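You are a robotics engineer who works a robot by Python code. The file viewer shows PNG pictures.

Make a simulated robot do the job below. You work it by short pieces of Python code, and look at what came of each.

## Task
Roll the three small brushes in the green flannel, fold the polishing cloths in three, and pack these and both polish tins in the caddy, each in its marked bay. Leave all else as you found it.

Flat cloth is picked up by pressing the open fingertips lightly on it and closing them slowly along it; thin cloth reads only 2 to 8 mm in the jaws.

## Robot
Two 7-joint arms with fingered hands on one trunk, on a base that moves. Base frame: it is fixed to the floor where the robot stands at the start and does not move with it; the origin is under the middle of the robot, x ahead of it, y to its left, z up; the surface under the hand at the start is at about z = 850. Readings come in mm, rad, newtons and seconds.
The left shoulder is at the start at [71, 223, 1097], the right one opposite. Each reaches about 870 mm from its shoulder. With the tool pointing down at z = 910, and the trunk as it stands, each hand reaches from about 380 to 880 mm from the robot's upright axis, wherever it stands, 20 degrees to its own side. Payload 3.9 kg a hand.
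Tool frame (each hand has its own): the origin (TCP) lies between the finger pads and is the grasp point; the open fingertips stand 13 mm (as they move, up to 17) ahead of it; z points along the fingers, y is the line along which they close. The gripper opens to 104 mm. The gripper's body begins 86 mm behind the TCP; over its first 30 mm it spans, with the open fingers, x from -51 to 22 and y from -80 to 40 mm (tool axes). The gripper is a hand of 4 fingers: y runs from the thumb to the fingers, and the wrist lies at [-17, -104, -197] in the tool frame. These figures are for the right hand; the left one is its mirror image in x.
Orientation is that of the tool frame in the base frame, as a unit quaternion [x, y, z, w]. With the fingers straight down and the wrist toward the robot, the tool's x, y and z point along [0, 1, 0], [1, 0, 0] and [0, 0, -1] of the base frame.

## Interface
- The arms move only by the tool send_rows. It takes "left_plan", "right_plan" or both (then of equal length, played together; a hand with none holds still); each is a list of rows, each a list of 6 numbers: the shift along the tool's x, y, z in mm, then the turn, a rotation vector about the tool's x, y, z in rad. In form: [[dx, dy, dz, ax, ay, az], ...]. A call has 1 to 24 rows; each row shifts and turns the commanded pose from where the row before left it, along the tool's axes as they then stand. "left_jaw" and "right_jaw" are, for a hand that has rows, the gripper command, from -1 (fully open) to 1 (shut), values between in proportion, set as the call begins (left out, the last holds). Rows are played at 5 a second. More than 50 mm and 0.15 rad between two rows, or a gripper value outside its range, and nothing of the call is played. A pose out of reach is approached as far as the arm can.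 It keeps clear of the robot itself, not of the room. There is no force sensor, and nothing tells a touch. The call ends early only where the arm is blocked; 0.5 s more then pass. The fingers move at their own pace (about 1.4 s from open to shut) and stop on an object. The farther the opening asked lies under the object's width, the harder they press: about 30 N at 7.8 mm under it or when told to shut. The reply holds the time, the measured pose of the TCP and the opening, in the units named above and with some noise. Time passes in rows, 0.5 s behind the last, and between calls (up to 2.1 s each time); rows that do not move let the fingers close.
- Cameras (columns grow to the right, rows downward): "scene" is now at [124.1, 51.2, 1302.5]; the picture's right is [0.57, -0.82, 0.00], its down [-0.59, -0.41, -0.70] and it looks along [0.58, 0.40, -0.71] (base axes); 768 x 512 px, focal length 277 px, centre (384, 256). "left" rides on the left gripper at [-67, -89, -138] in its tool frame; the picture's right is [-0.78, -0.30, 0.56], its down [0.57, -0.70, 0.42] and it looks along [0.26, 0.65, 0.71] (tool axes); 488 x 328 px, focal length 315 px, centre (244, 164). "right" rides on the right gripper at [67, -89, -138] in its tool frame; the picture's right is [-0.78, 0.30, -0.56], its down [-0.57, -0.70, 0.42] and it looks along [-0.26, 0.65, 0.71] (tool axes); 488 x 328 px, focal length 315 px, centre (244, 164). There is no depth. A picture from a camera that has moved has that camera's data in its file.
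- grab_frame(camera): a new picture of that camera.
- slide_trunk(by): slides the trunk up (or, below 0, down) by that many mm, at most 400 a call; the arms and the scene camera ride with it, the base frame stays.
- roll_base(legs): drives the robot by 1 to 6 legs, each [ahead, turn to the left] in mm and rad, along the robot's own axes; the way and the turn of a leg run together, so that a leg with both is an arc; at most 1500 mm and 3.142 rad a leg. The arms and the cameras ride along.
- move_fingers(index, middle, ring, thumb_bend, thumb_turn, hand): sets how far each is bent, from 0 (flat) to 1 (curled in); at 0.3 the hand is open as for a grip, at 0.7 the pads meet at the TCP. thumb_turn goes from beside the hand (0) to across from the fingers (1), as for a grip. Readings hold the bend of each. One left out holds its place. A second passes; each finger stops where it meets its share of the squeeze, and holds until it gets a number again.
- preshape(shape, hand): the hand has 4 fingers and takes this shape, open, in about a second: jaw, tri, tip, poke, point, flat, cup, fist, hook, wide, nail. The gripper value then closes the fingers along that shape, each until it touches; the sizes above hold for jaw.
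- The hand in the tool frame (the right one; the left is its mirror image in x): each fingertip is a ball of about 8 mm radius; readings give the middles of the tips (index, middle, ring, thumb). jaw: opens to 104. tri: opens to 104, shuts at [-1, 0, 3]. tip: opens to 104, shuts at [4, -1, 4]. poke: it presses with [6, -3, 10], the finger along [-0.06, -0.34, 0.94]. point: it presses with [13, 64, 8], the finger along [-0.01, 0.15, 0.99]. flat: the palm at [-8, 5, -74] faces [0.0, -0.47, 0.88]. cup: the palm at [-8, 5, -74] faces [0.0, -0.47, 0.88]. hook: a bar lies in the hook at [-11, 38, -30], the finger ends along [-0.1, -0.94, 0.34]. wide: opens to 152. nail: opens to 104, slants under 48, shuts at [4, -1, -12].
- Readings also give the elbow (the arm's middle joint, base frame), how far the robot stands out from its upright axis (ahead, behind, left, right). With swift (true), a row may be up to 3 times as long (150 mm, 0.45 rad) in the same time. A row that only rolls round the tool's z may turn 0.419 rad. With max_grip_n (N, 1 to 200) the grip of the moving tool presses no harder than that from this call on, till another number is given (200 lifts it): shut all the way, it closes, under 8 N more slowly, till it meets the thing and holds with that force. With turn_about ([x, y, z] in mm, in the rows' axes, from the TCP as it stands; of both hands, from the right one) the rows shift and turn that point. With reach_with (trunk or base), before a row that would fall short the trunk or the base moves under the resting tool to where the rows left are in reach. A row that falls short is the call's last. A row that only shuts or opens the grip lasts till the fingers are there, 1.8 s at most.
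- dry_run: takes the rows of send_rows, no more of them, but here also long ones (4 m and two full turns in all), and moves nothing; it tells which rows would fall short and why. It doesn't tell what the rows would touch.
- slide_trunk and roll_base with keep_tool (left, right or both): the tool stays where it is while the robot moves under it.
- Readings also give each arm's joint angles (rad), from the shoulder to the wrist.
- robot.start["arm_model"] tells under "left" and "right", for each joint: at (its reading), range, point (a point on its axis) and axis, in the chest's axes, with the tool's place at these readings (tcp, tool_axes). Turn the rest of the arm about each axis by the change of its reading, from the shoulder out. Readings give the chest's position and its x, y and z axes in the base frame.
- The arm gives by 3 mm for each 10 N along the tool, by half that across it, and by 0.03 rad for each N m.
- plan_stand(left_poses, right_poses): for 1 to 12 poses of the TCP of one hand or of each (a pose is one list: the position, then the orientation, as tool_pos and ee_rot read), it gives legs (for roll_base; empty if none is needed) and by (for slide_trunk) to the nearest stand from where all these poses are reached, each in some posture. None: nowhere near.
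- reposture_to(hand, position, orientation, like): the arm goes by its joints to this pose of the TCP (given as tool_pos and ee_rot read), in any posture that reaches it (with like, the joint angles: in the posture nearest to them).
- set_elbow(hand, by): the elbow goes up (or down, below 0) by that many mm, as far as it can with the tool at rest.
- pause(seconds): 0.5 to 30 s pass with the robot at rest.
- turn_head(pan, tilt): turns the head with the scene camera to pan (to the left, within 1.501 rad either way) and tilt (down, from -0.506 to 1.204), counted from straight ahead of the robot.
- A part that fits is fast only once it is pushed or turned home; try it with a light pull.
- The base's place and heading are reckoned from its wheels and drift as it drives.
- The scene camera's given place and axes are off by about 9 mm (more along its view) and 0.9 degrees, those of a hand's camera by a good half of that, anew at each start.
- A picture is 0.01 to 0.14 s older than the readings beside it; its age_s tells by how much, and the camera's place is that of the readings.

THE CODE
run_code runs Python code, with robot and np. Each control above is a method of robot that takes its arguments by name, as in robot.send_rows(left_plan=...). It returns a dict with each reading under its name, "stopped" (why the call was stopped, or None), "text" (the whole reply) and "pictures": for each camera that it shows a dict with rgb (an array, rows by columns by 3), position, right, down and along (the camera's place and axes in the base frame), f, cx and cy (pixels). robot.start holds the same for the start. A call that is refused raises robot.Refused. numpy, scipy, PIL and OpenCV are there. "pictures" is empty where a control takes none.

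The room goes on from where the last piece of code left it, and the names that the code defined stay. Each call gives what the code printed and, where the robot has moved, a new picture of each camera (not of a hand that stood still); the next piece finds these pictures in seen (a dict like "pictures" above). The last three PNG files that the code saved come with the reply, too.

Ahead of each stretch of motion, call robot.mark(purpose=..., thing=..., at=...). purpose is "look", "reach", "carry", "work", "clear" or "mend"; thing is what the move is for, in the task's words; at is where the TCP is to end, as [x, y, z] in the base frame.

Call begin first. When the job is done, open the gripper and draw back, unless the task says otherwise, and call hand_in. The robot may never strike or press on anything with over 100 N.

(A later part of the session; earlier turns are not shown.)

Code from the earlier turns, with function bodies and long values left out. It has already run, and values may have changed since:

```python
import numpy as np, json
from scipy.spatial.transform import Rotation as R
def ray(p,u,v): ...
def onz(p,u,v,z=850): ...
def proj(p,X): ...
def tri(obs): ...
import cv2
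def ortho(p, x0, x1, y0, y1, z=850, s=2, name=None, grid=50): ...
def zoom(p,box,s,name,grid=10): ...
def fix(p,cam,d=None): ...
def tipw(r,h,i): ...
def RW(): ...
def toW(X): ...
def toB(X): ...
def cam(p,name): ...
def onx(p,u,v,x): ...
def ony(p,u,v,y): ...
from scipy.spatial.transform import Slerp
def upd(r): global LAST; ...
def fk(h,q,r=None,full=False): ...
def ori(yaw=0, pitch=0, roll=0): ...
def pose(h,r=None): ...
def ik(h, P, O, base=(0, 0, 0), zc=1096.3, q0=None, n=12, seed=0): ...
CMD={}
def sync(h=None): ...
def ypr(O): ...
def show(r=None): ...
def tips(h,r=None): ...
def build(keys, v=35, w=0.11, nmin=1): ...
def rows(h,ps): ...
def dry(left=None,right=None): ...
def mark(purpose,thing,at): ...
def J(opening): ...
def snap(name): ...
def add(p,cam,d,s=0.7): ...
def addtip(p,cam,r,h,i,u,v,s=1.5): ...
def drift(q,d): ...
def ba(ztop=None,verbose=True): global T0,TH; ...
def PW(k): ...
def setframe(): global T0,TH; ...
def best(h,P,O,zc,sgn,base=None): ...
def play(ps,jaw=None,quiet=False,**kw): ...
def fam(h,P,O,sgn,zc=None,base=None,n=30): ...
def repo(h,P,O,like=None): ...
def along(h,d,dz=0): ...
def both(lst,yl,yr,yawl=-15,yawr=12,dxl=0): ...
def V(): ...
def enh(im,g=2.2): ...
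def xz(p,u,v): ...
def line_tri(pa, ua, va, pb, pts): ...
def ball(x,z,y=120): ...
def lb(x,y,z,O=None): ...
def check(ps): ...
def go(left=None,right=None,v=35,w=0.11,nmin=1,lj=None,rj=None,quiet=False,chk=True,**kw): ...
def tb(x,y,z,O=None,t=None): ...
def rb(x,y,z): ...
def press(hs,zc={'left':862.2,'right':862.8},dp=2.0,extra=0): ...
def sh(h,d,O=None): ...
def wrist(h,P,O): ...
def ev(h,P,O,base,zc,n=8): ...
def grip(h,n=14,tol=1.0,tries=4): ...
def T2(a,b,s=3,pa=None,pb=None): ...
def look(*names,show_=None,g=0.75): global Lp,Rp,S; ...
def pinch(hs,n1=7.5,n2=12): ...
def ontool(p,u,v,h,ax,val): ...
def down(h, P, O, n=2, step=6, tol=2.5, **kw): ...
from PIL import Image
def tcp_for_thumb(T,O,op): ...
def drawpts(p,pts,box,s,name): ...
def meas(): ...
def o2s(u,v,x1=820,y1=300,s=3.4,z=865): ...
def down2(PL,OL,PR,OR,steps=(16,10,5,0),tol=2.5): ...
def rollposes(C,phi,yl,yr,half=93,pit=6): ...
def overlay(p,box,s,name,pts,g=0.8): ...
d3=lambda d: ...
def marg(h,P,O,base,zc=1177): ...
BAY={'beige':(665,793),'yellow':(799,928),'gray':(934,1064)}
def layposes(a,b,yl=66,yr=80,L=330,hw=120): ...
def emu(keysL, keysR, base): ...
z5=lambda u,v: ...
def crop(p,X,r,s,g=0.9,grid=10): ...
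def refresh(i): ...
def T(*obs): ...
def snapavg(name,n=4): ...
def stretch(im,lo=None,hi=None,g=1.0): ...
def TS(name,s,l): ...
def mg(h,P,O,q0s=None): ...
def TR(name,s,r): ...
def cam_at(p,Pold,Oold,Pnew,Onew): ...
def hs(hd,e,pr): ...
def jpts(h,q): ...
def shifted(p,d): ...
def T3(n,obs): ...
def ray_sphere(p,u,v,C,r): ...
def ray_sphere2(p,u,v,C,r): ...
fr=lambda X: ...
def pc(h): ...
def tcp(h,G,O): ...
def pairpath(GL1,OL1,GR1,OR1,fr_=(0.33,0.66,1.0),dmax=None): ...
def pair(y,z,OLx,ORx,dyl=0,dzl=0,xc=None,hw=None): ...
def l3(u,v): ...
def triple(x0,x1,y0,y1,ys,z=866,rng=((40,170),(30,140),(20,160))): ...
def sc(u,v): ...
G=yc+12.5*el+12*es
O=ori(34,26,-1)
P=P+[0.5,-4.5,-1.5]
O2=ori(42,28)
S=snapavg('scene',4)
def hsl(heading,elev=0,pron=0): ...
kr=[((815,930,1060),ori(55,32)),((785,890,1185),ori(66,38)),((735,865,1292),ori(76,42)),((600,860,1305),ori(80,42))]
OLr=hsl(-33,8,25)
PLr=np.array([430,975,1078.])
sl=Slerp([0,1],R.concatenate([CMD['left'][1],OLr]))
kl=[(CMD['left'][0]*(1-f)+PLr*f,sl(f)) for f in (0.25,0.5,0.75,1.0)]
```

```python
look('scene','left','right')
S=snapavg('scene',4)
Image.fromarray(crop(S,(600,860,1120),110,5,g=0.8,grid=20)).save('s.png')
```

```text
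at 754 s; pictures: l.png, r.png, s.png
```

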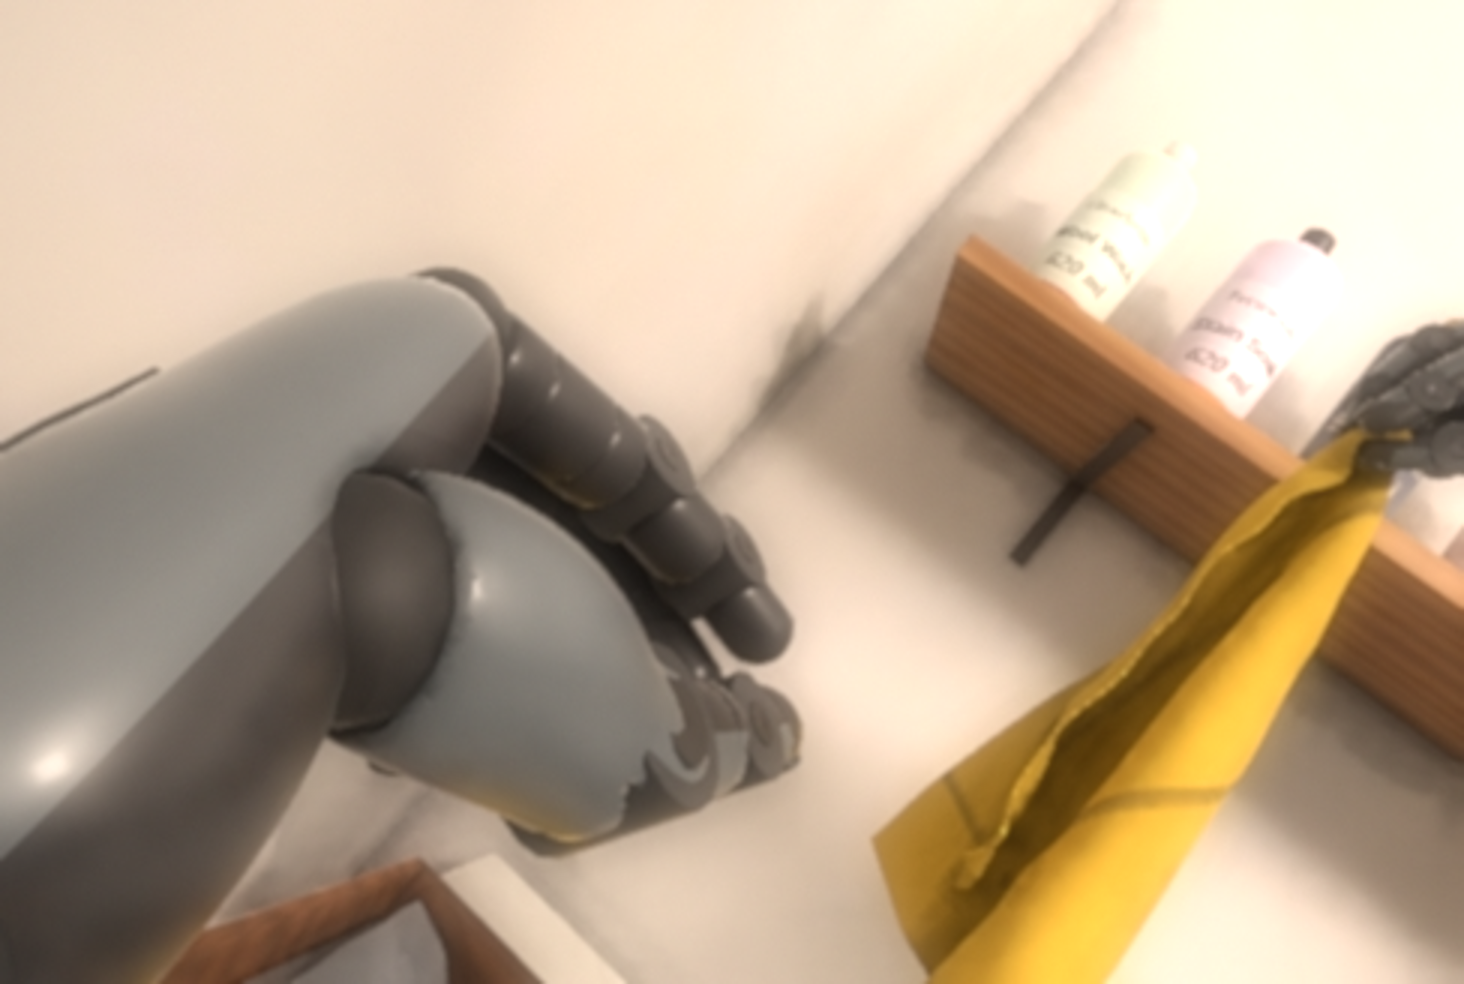

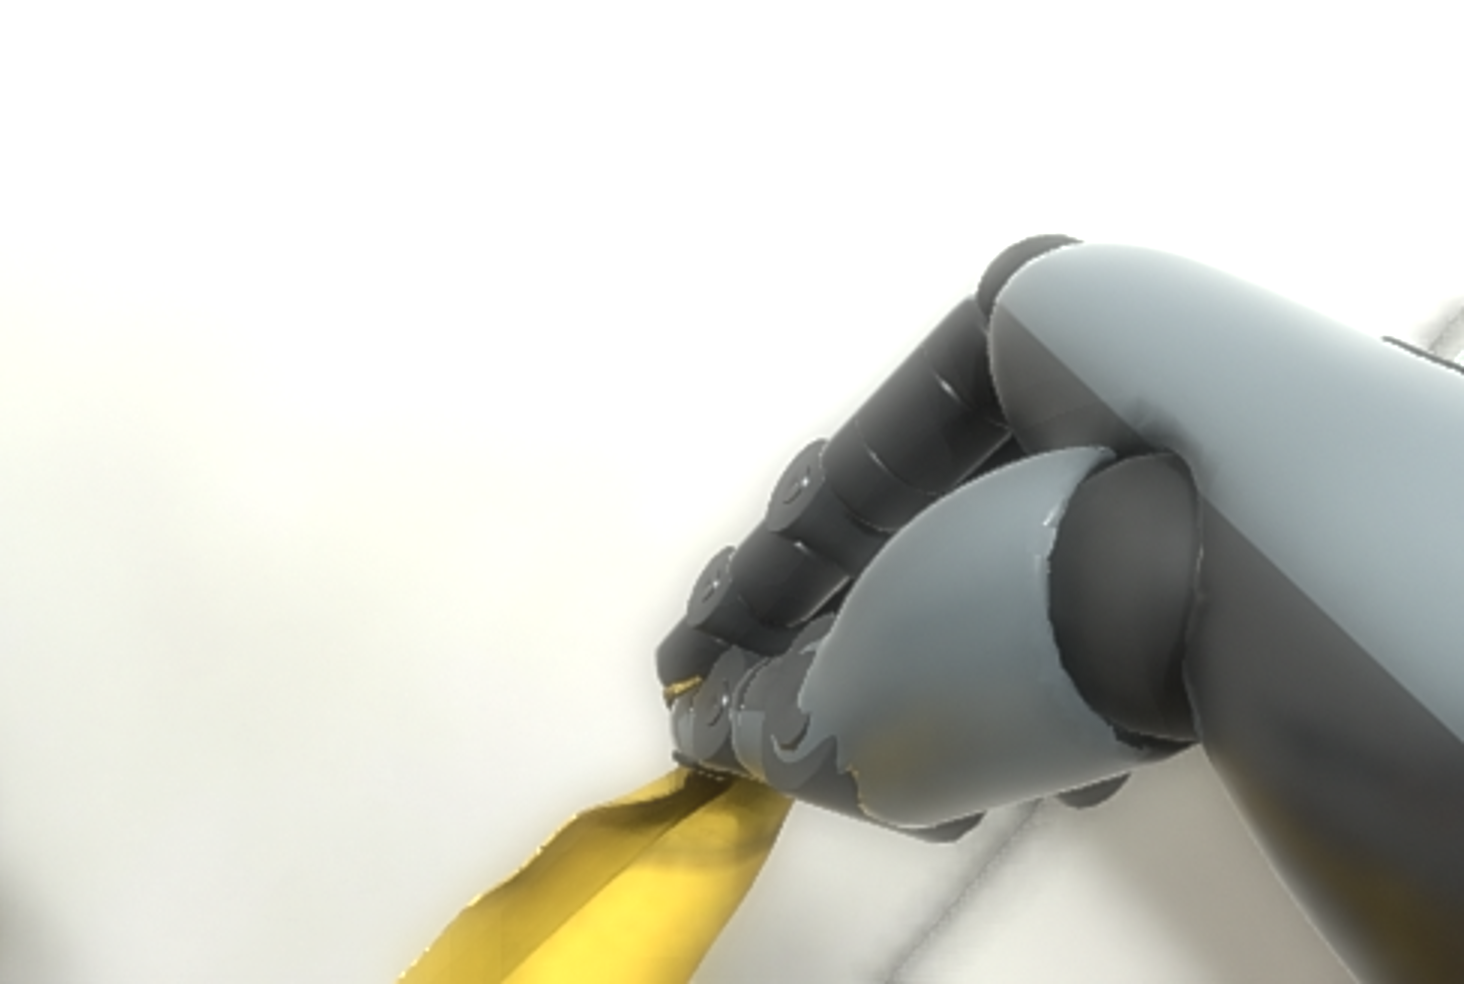

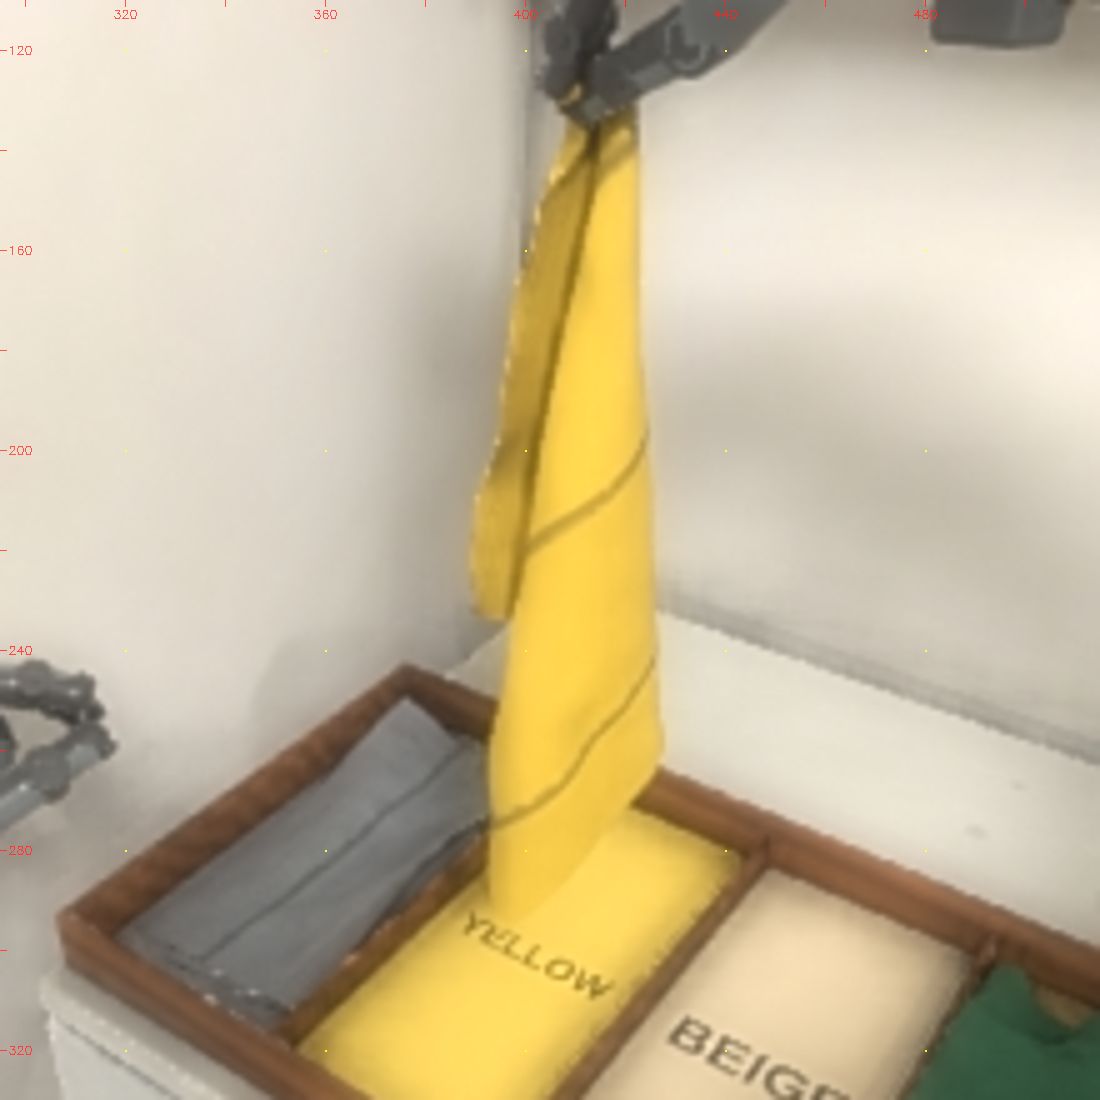

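```python
S=snapavg('scene',6); Lp=snapavg('left',6)
a=zoom(Lp,(280,220,380,328),9,None); a=stretch(a,10,200,0.8)
b=zoom(S,(380,180,420,245),15,None,grid=5); b=stretch(b,80,230,1.0)
h=max(a.shape[0],b.shape[0]); pad=lambda im:np.pad(im,((0,h-im.shape[0]),(0,0),(0,0)))
Image.fromarray(np.hstack([pad(a),pad(b)])).save('a.png')
print([j['range'] for j in robot.start['arm_model']['right']['joints']] if 'joints' in robot.start['arm_model']['right'] else robot.start['arm_model']['right'].keys())
```

```text
dict_keys(['at', 'range', 'point', 'axis', 'slides', 'tcp', 'tool_axes'])
at 754 s; pictures: a.png
```

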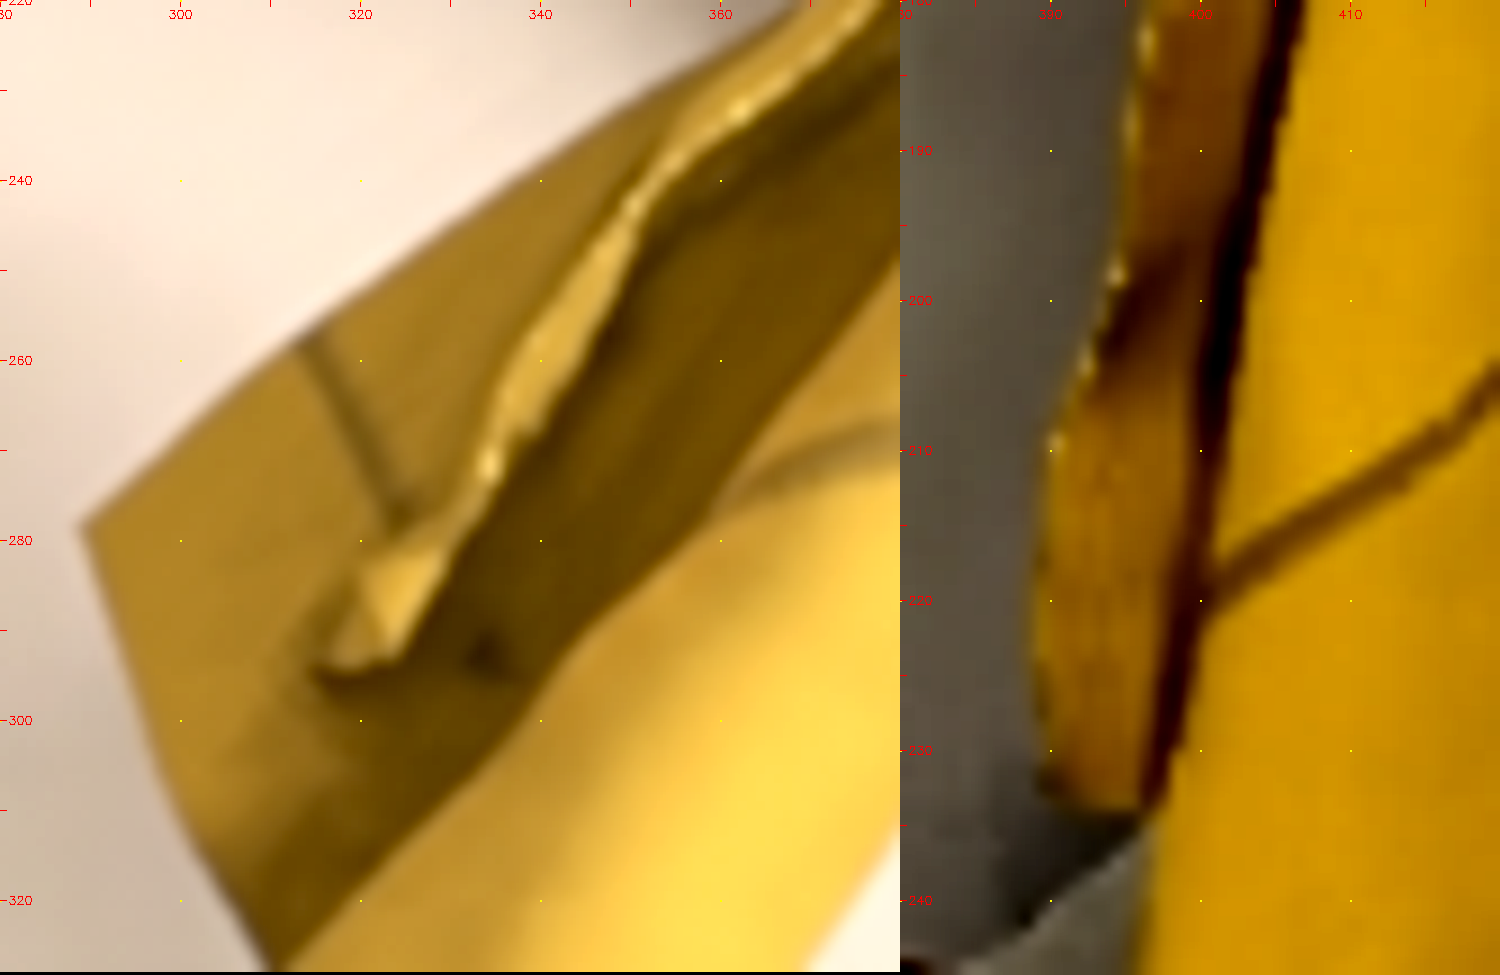

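```python
def epi(pa,pts,pb,box,s,rng,dist=(450,800),g=0.8):
    im=np.ascontiguousarray(stretch(zoom(pb,box,s,None),*rng,g))
    for k,(u,v) in enumerate(pts):
        o,d=ray(pa,u,v); d=d/np.linalg.norm(d)
        for t in np.arange(dist[0],dist[1],10):
            X=o+d*t; uu,vv=proj(pb,X); c=(int((uu-box[0])*s),int((vv-box[1])*s))
            if 0<=c[0]<im.shape[1] and 0<=c[1]<im.shape[0]:
                cv2.circle(im,c,2,(0,255,255),-1)
                if t%20==0: cv2.putText(im,'%d:%d'%(k,t),(c[0]+3,c[1]-4),0,0.35,(0,255,255),1)
    return im
def along(p,uv,t):
    o,d=ray(p,*uv); return o+d/np.linalg.norm(d)*t
pts=[(394.5,198),(390.5,209),(389,220),(389.5,232.5),(396,234),(400.5,219.5)]
Image.fromarray(epi(S,pts,Lp,(280,220,380,328),10,(10,200))).save('a.png')
print(np.round(robot.start['arm_model']['right']['range'],2).tolist()); print(S['position'],Lp['position'])
```

```text
[[-1.15, 2.97], [-0.4, 2.57], [-2.57, 2.57], [0.03, 2.51], [-2.86, 2.86], [-2.01, 2.01], [-3.0, 3.0]]
[ 145.54185978  600.58302338 1400.20890035] [ 244.78506745  960.81194317 1079.88337707]
at 754 s; pictures: a.png
```

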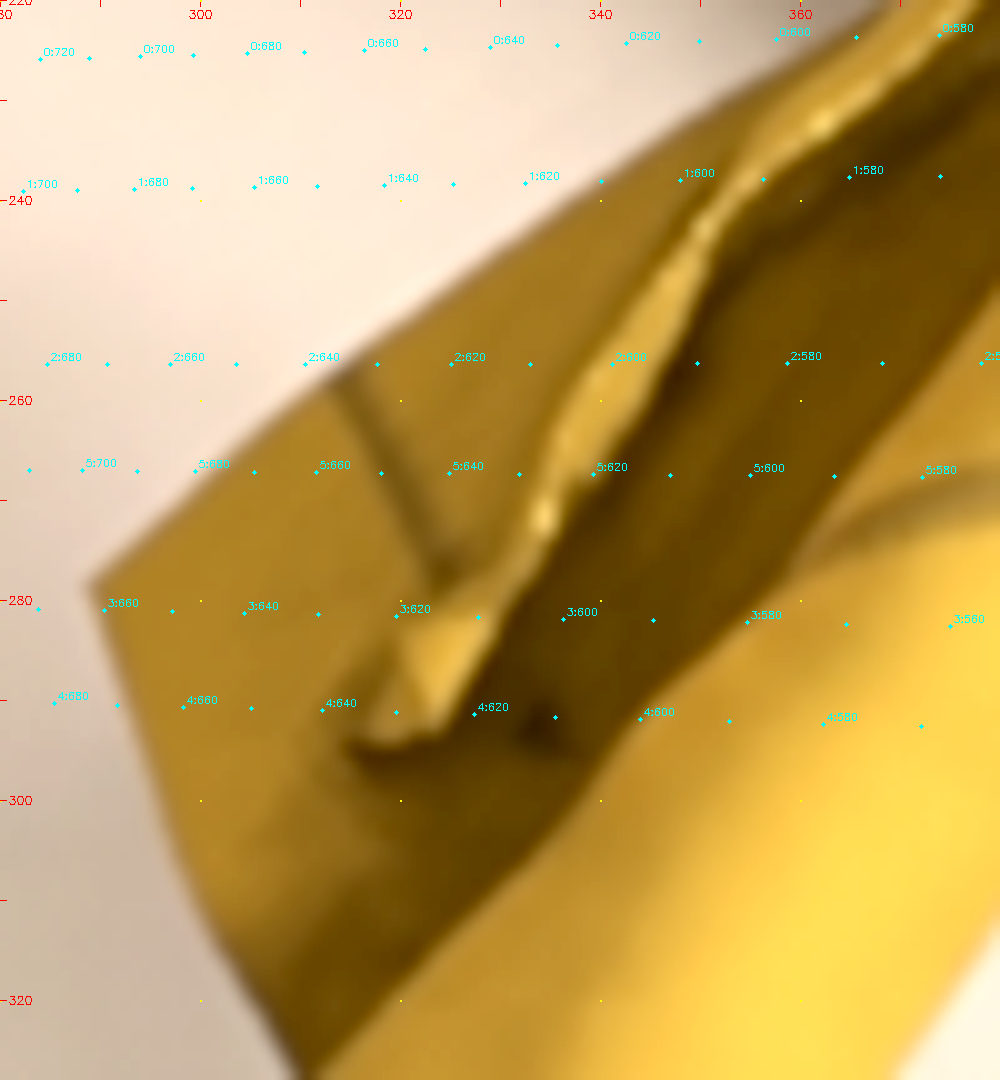

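```python
for k,t in zip(range(5),(581,592,596,620,625)): print(k,along(S,pts[k],t).round(1))
print('mid stripe on front fold',along(S,pts[5],590).round(1))
B=along(S,pts[3],620); print(np.linalg.norm(B-pc('right')),pc('right'))
for uv in [(314.5,294),(333.5,293),(289,278.5),(360,276)]:
    print(uv,[along(Lp,uv,t).round().tolist() for t in (350,380,410,440)])
```

```text
0 [ 593.5  886.4 1165.4]
1 [ 589.8  892.9 1140.1]
2 [ 582.5  891.1 1117.7]
3 [ 589.8  893.7 1082.3]
4 [ 600.1  882.8 1077.3]
mid stripe on front fold [ 591.9  868.2 1122.3]
221.36605748726888 [ 602.05367773  860.12944421 1300.72616659]
(314.5, 294) [[588.0, 891.0, 1069.0], [617.0, 885.0, 1069.0], [646.0, 879.0, 1068.0], [676.0, 873.0, 1067.0]]
(333.5, 293) [[585.0, 878.0, 1083.0], [614.0, 871.0, 1083.0], [643.0, 864.0, 1083.0], [672.0, 857.0, 1083.0]]
(289, 278.5) [[592.0, 919.0, 1064.0], [622.0, 915.0, 1063.0], [651.0, 911.0, 1061.0], [681.0, 908.0, 1060.0]]
(360, 276) [[581.0, 869.0, 1112.0], [610.0, 861.0, 1115.0], [639.0, 853.0, 1118.0], [667.0, 845.0, 1121.0]]
at 754 s; pictures: none, as the robot has not moved
```

```python
OL=hsl(-38,4,18); G=np.array([598,888,1093.])
ty=OL.apply([0,1,0]); tz=OL.apply([0,0,1])
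PL=tcp('left',G+5*ty,OL); print(PL)
dry(left=[(PL-38*tz,OL),(PL,OL)])
mark('reach','yellow polishing cloth',PL)
go(left=[(PL-38*tz,OL)],v=25,w=0.08,lj=J(22))
look('scene','left')
S=snapavg('scene',4)
Image.fromarray(crop(S,G,45,12,g=0.9,grid=10)).save('s.png'); print(tips('left').round(1))
```

```text
[ 599.02769323  895.46459198 1096.96531376]
every row is in reach
left [ 568.9  919.5 1092.3] ypr [-49.5 102.  -71.2] err [-0.2  0.7 -2. ] open 19.7 tri bend [0.62, 0.62, 0.95, 0.63, 1.0] 
    q [ 0.88  0.25 -0.91  1.39  0.87  0.12  1.32] elb [  13.  895. 1008.]
right [ 600.1  862.1 1304.4] ypr [80.2 42.   0.1] err [ 0.1  2.1 -0.6] open 0.2 tri bend [0.71, 0.71, 1.0, 0.7, 1.0] 
    q [ 2.44  1.9  -2.22  1.8  -0.89  0.36  2.79] elb [ 510.  328. 1296.]
t 756.1 base [ 41. 501.] 1.003 chest z 1177.2
[[ 580.1  929.4 1105.3]
 [ 584.9  933.1 1087.4]
 [ 530.3  953.9 1058.4]
 [ 561.   903.2 1086.5]]
at 756 s; pictures: scene, left, l.png, s.png
```

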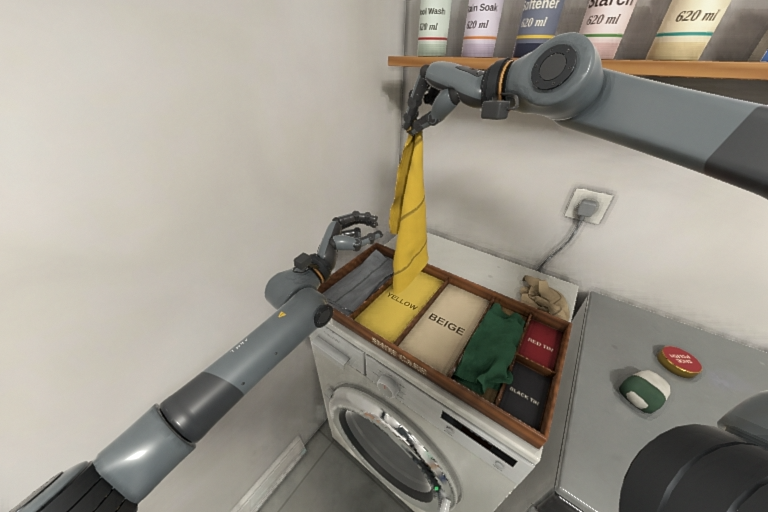

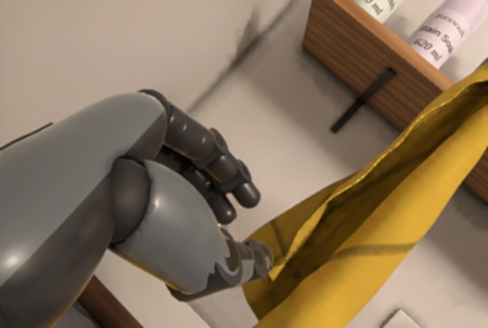

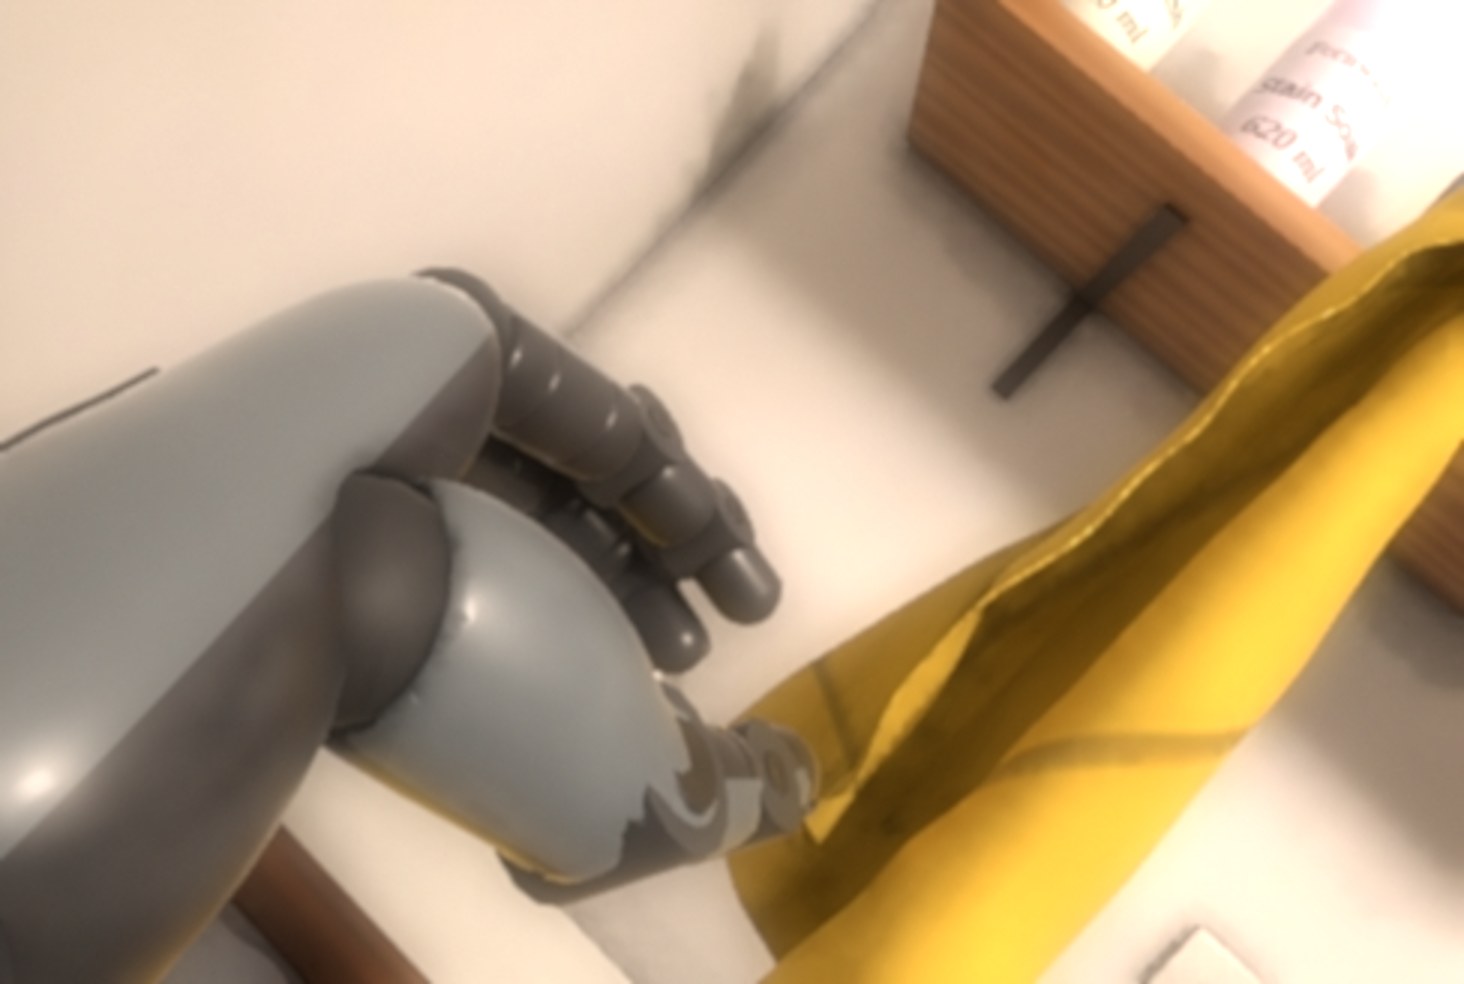

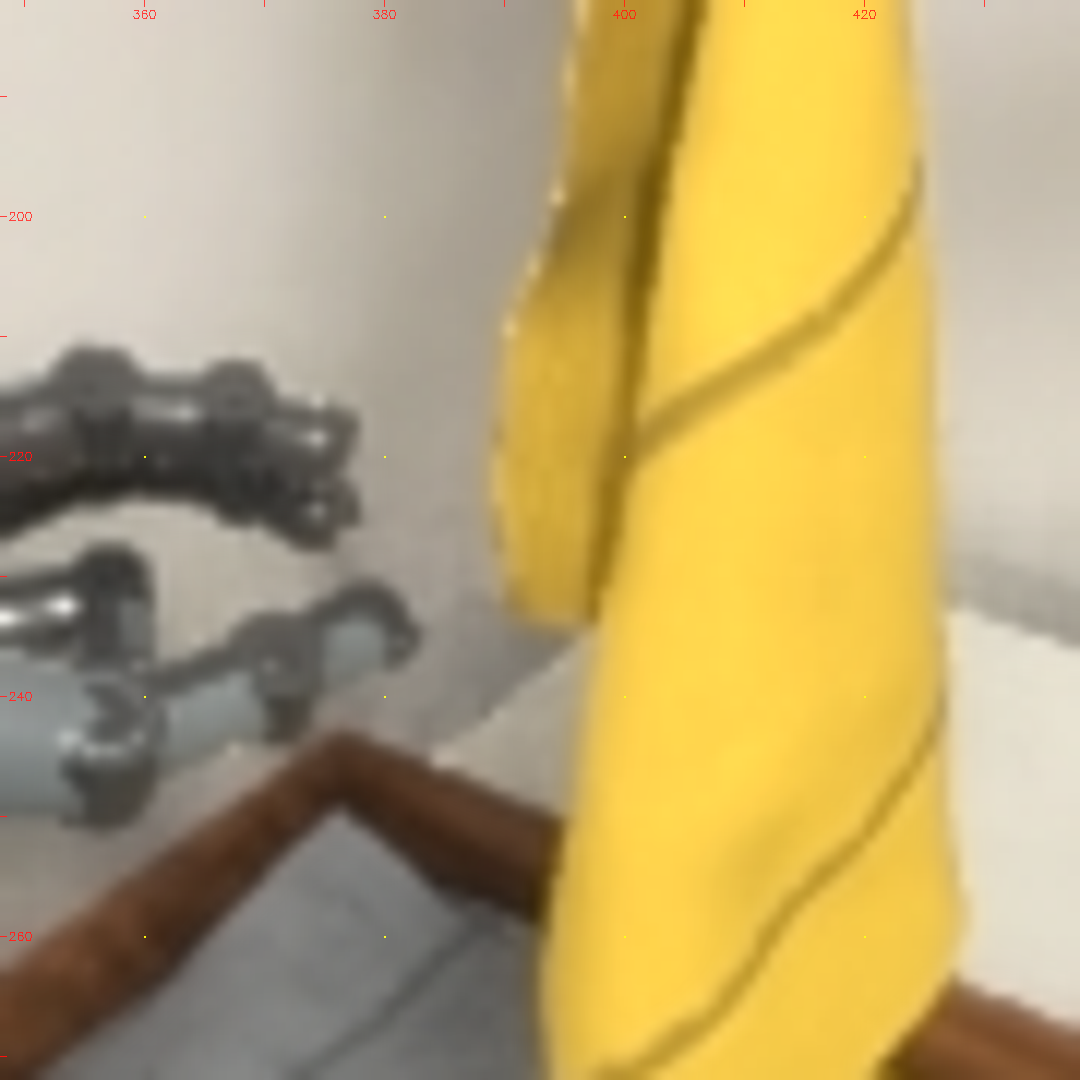

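```python
Lp=snapavg('left',4)
pts=[(390.5,209),(389,220),(389.2,227),(389.8,232.5),(396,234),(399,226)]
Image.fromarray(epi(S,pts,Lp,(240,190,360,310),9,(10,200))).save('a.png')
T=tips('left'); print([np.round(proj(S,t),1) for t in T],[np.round(proj(Lp,t),1) for t in T])
```

```text
[array([374. , 220.4]), array([374. , 226.1]), array([352.1, 244.4]), array([378.5, 234.9])] [array([249.6, 197.1]), array([226.4, 213.4]), array([136.1, 237.5]), array([258.8, 256.5])]
at 756 s; pictures: a.png
```

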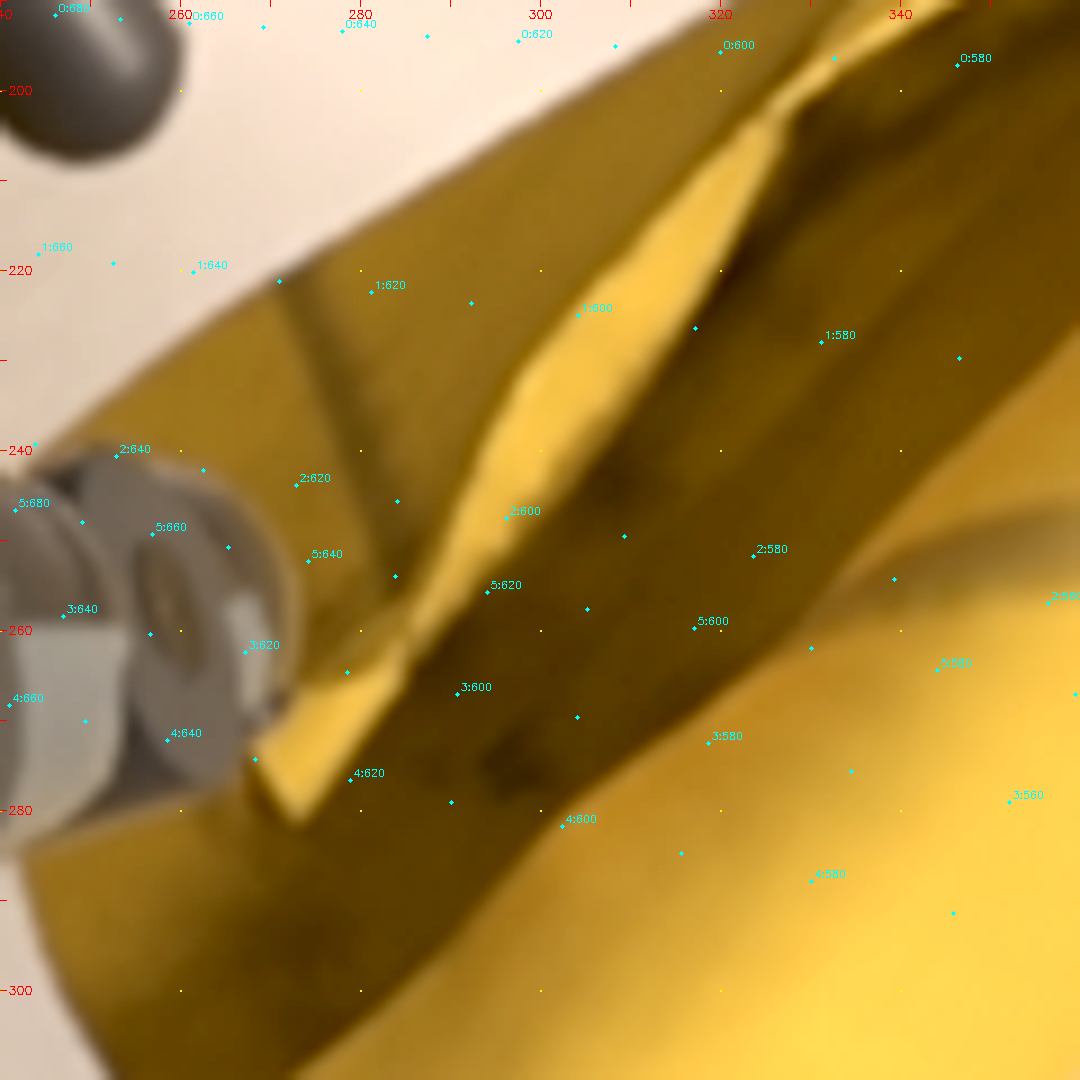

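```python
P0=CMD['left'][0].copy()
go(left=[(P0+[8,-14,3],OL),(P0+[29.5,-27.5,3.5],OL)],v=8)
look('scene','left')
S=snapavg('scene',4)
Image.fromarray(crop(S,G,45,12,g=0.9,grid=10)).save('s.png'); print(tips('left').round(1))
```

```text
left [ 598.5  892.  1096.3] ypr [-49.5 102.  -71.2] err [-0.1  0.7 -1.5] open 19.7 tri bend [0.62, 0.62, 0.95, 0.63, 1.0] 
    q [ 0.88  0.12 -0.86  1.31  0.84  0.08  1.26] elb [  44.  871. 1005.]
right [ 600.1  861.9 1304.4] ypr [80.2 42.   0.1] err [ 0.1  1.9 -0.6] open 0.2 tri bend [0.71, 0.71, 1.0, 0.7, 1.0] 
    q [ 2.44  1.9  -2.22  1.8  -0.89  0.36  2.79] elb [ 510.  328. 1296.]
t 758.0 base [ 41. 501.] 1.003 chest z 1177.2
[[ 609.7  901.9 1109.3]
 [ 614.5  905.6 1091.4]
 [ 559.8  926.4 1062.4]
 [ 590.6  875.6 1090.5]]
at 758 s; pictures: scene, left, l.png, s.png
```

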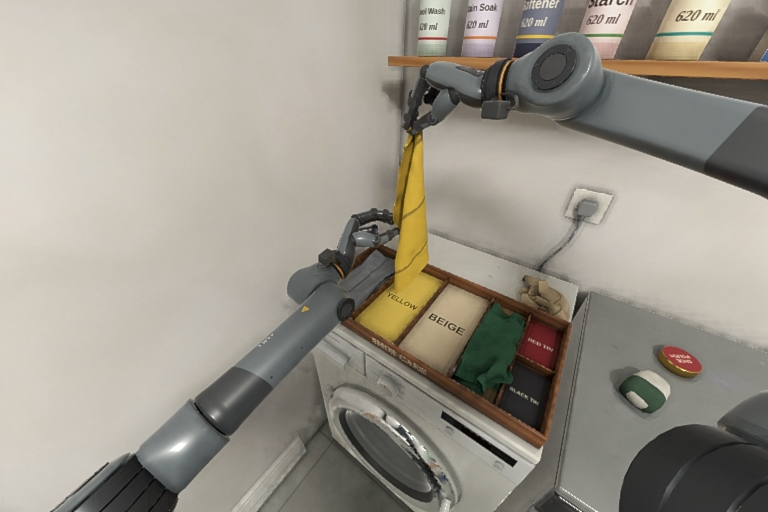

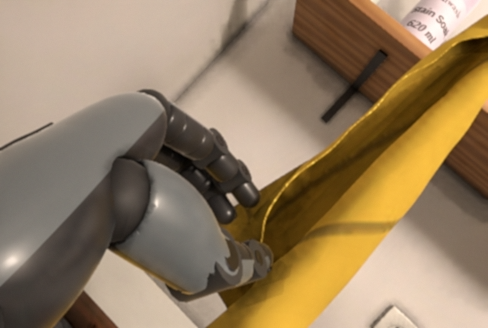

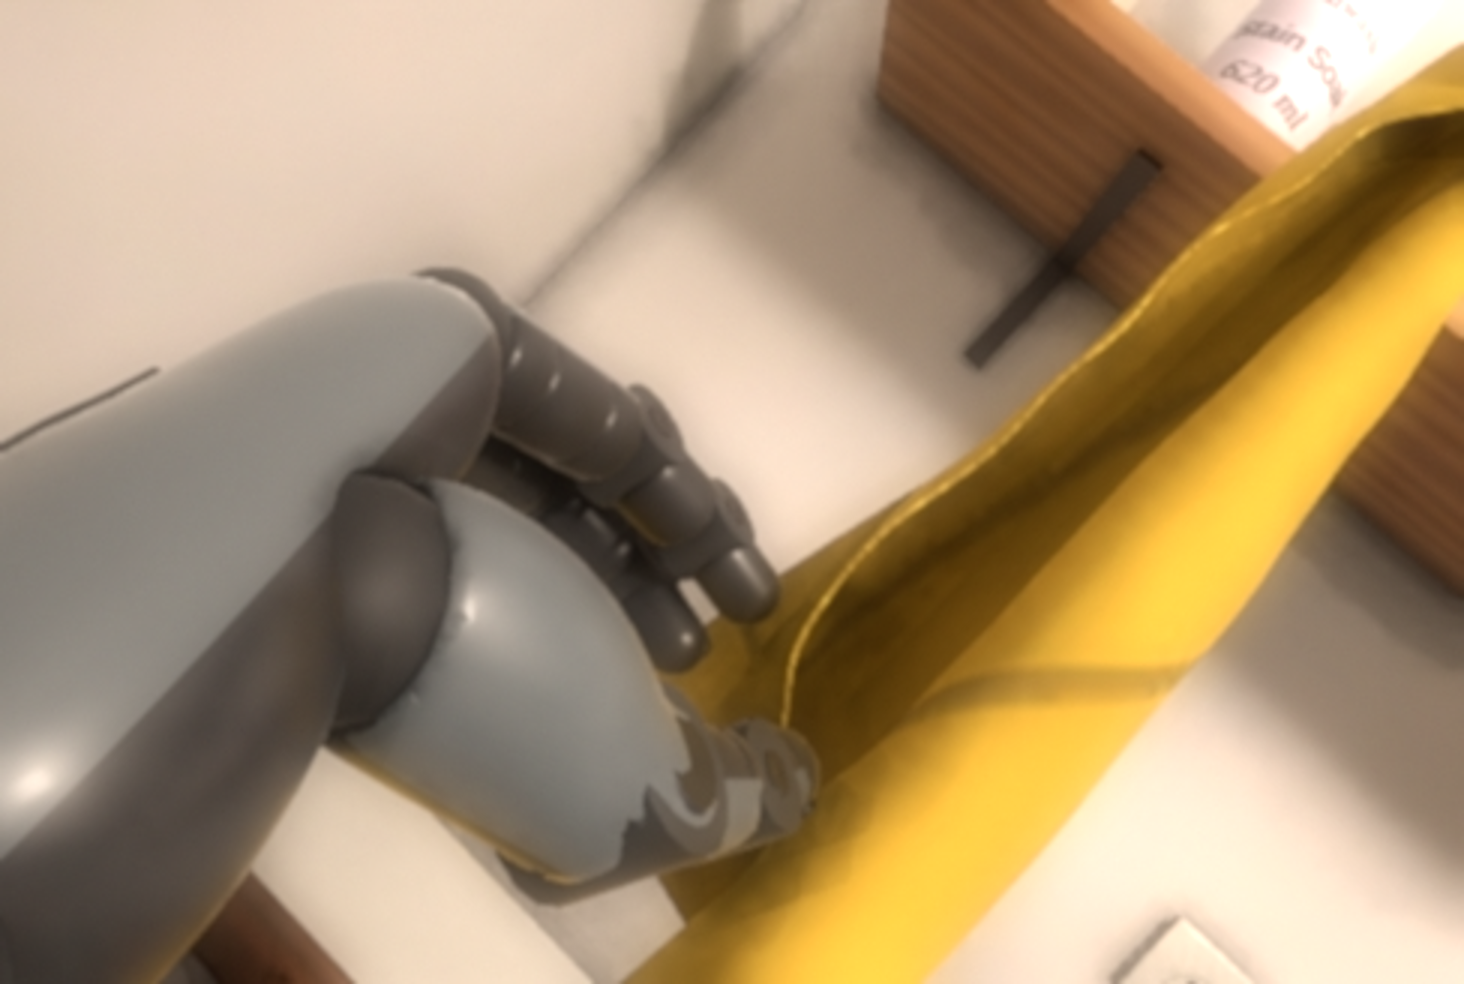

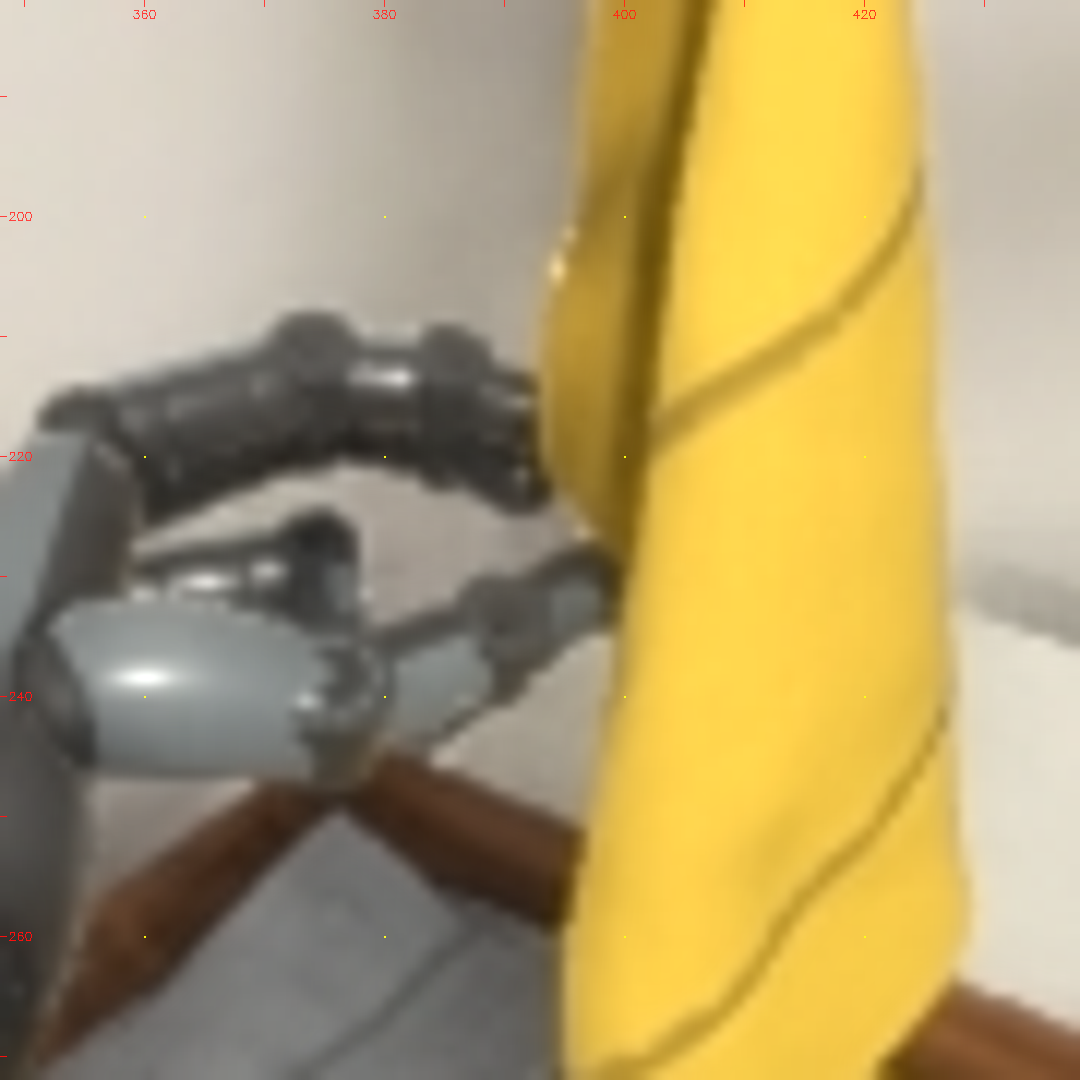

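```python
P1=CMD['left'][0].copy()
go(left=[(P1+[-22,1,0],OL)],v=8)
```

```text
left [ 575.8  893.8 1096.5] ypr [-49.3 101.9 -71.3] err [-0.8  1.5 -1.3] open 19.7 tri bend [0.62, 0.62, 0.95, 0.63, 1.0] 
    q [ 0.8   0.16 -0.83  1.42  0.82  0.03  1.25] elb [ 23. 868. 992.]
right [ 600.   862.1 1304.4] ypr [80.2 42.   0.1] err [-0.   2.1 -0.6] open 0.2 tri bend [0.71, 0.71, 1.0, 0.7, 1.0] 
    q [ 2.44  1.9  -2.22  1.8  -0.89  0.36  2.79] elb [ 510.  328. 1296.]
t 759.5 base [ 41. 501.] 1.003 chest z 1177.2
at 760 s; pictures: scene, left
```

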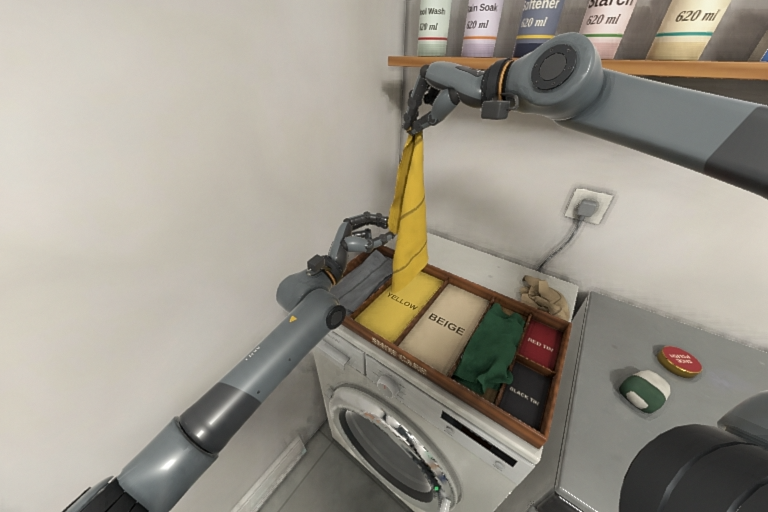

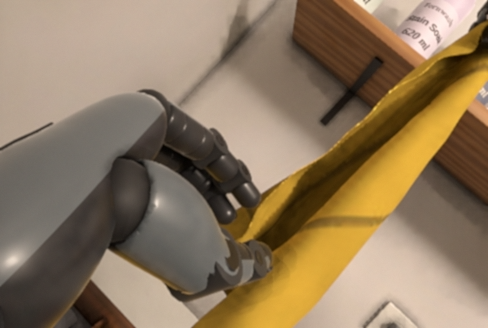

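```python
look('left'); S=snapavg('scene',6); Lp=snapavg('left',4)
Image.fromarray(crop(S,G,45,12,g=0.9,grid=10)).save('s.png'); print(tips('left').round(1))
```

```text
[[ 587.   903.8 1109.5]
 [ 591.7  907.5 1091.6]
 [ 537.   928.1 1062.7]
 [ 567.9  877.5 1090.8]]
at 762 s; pictures: l.png, s.png
```

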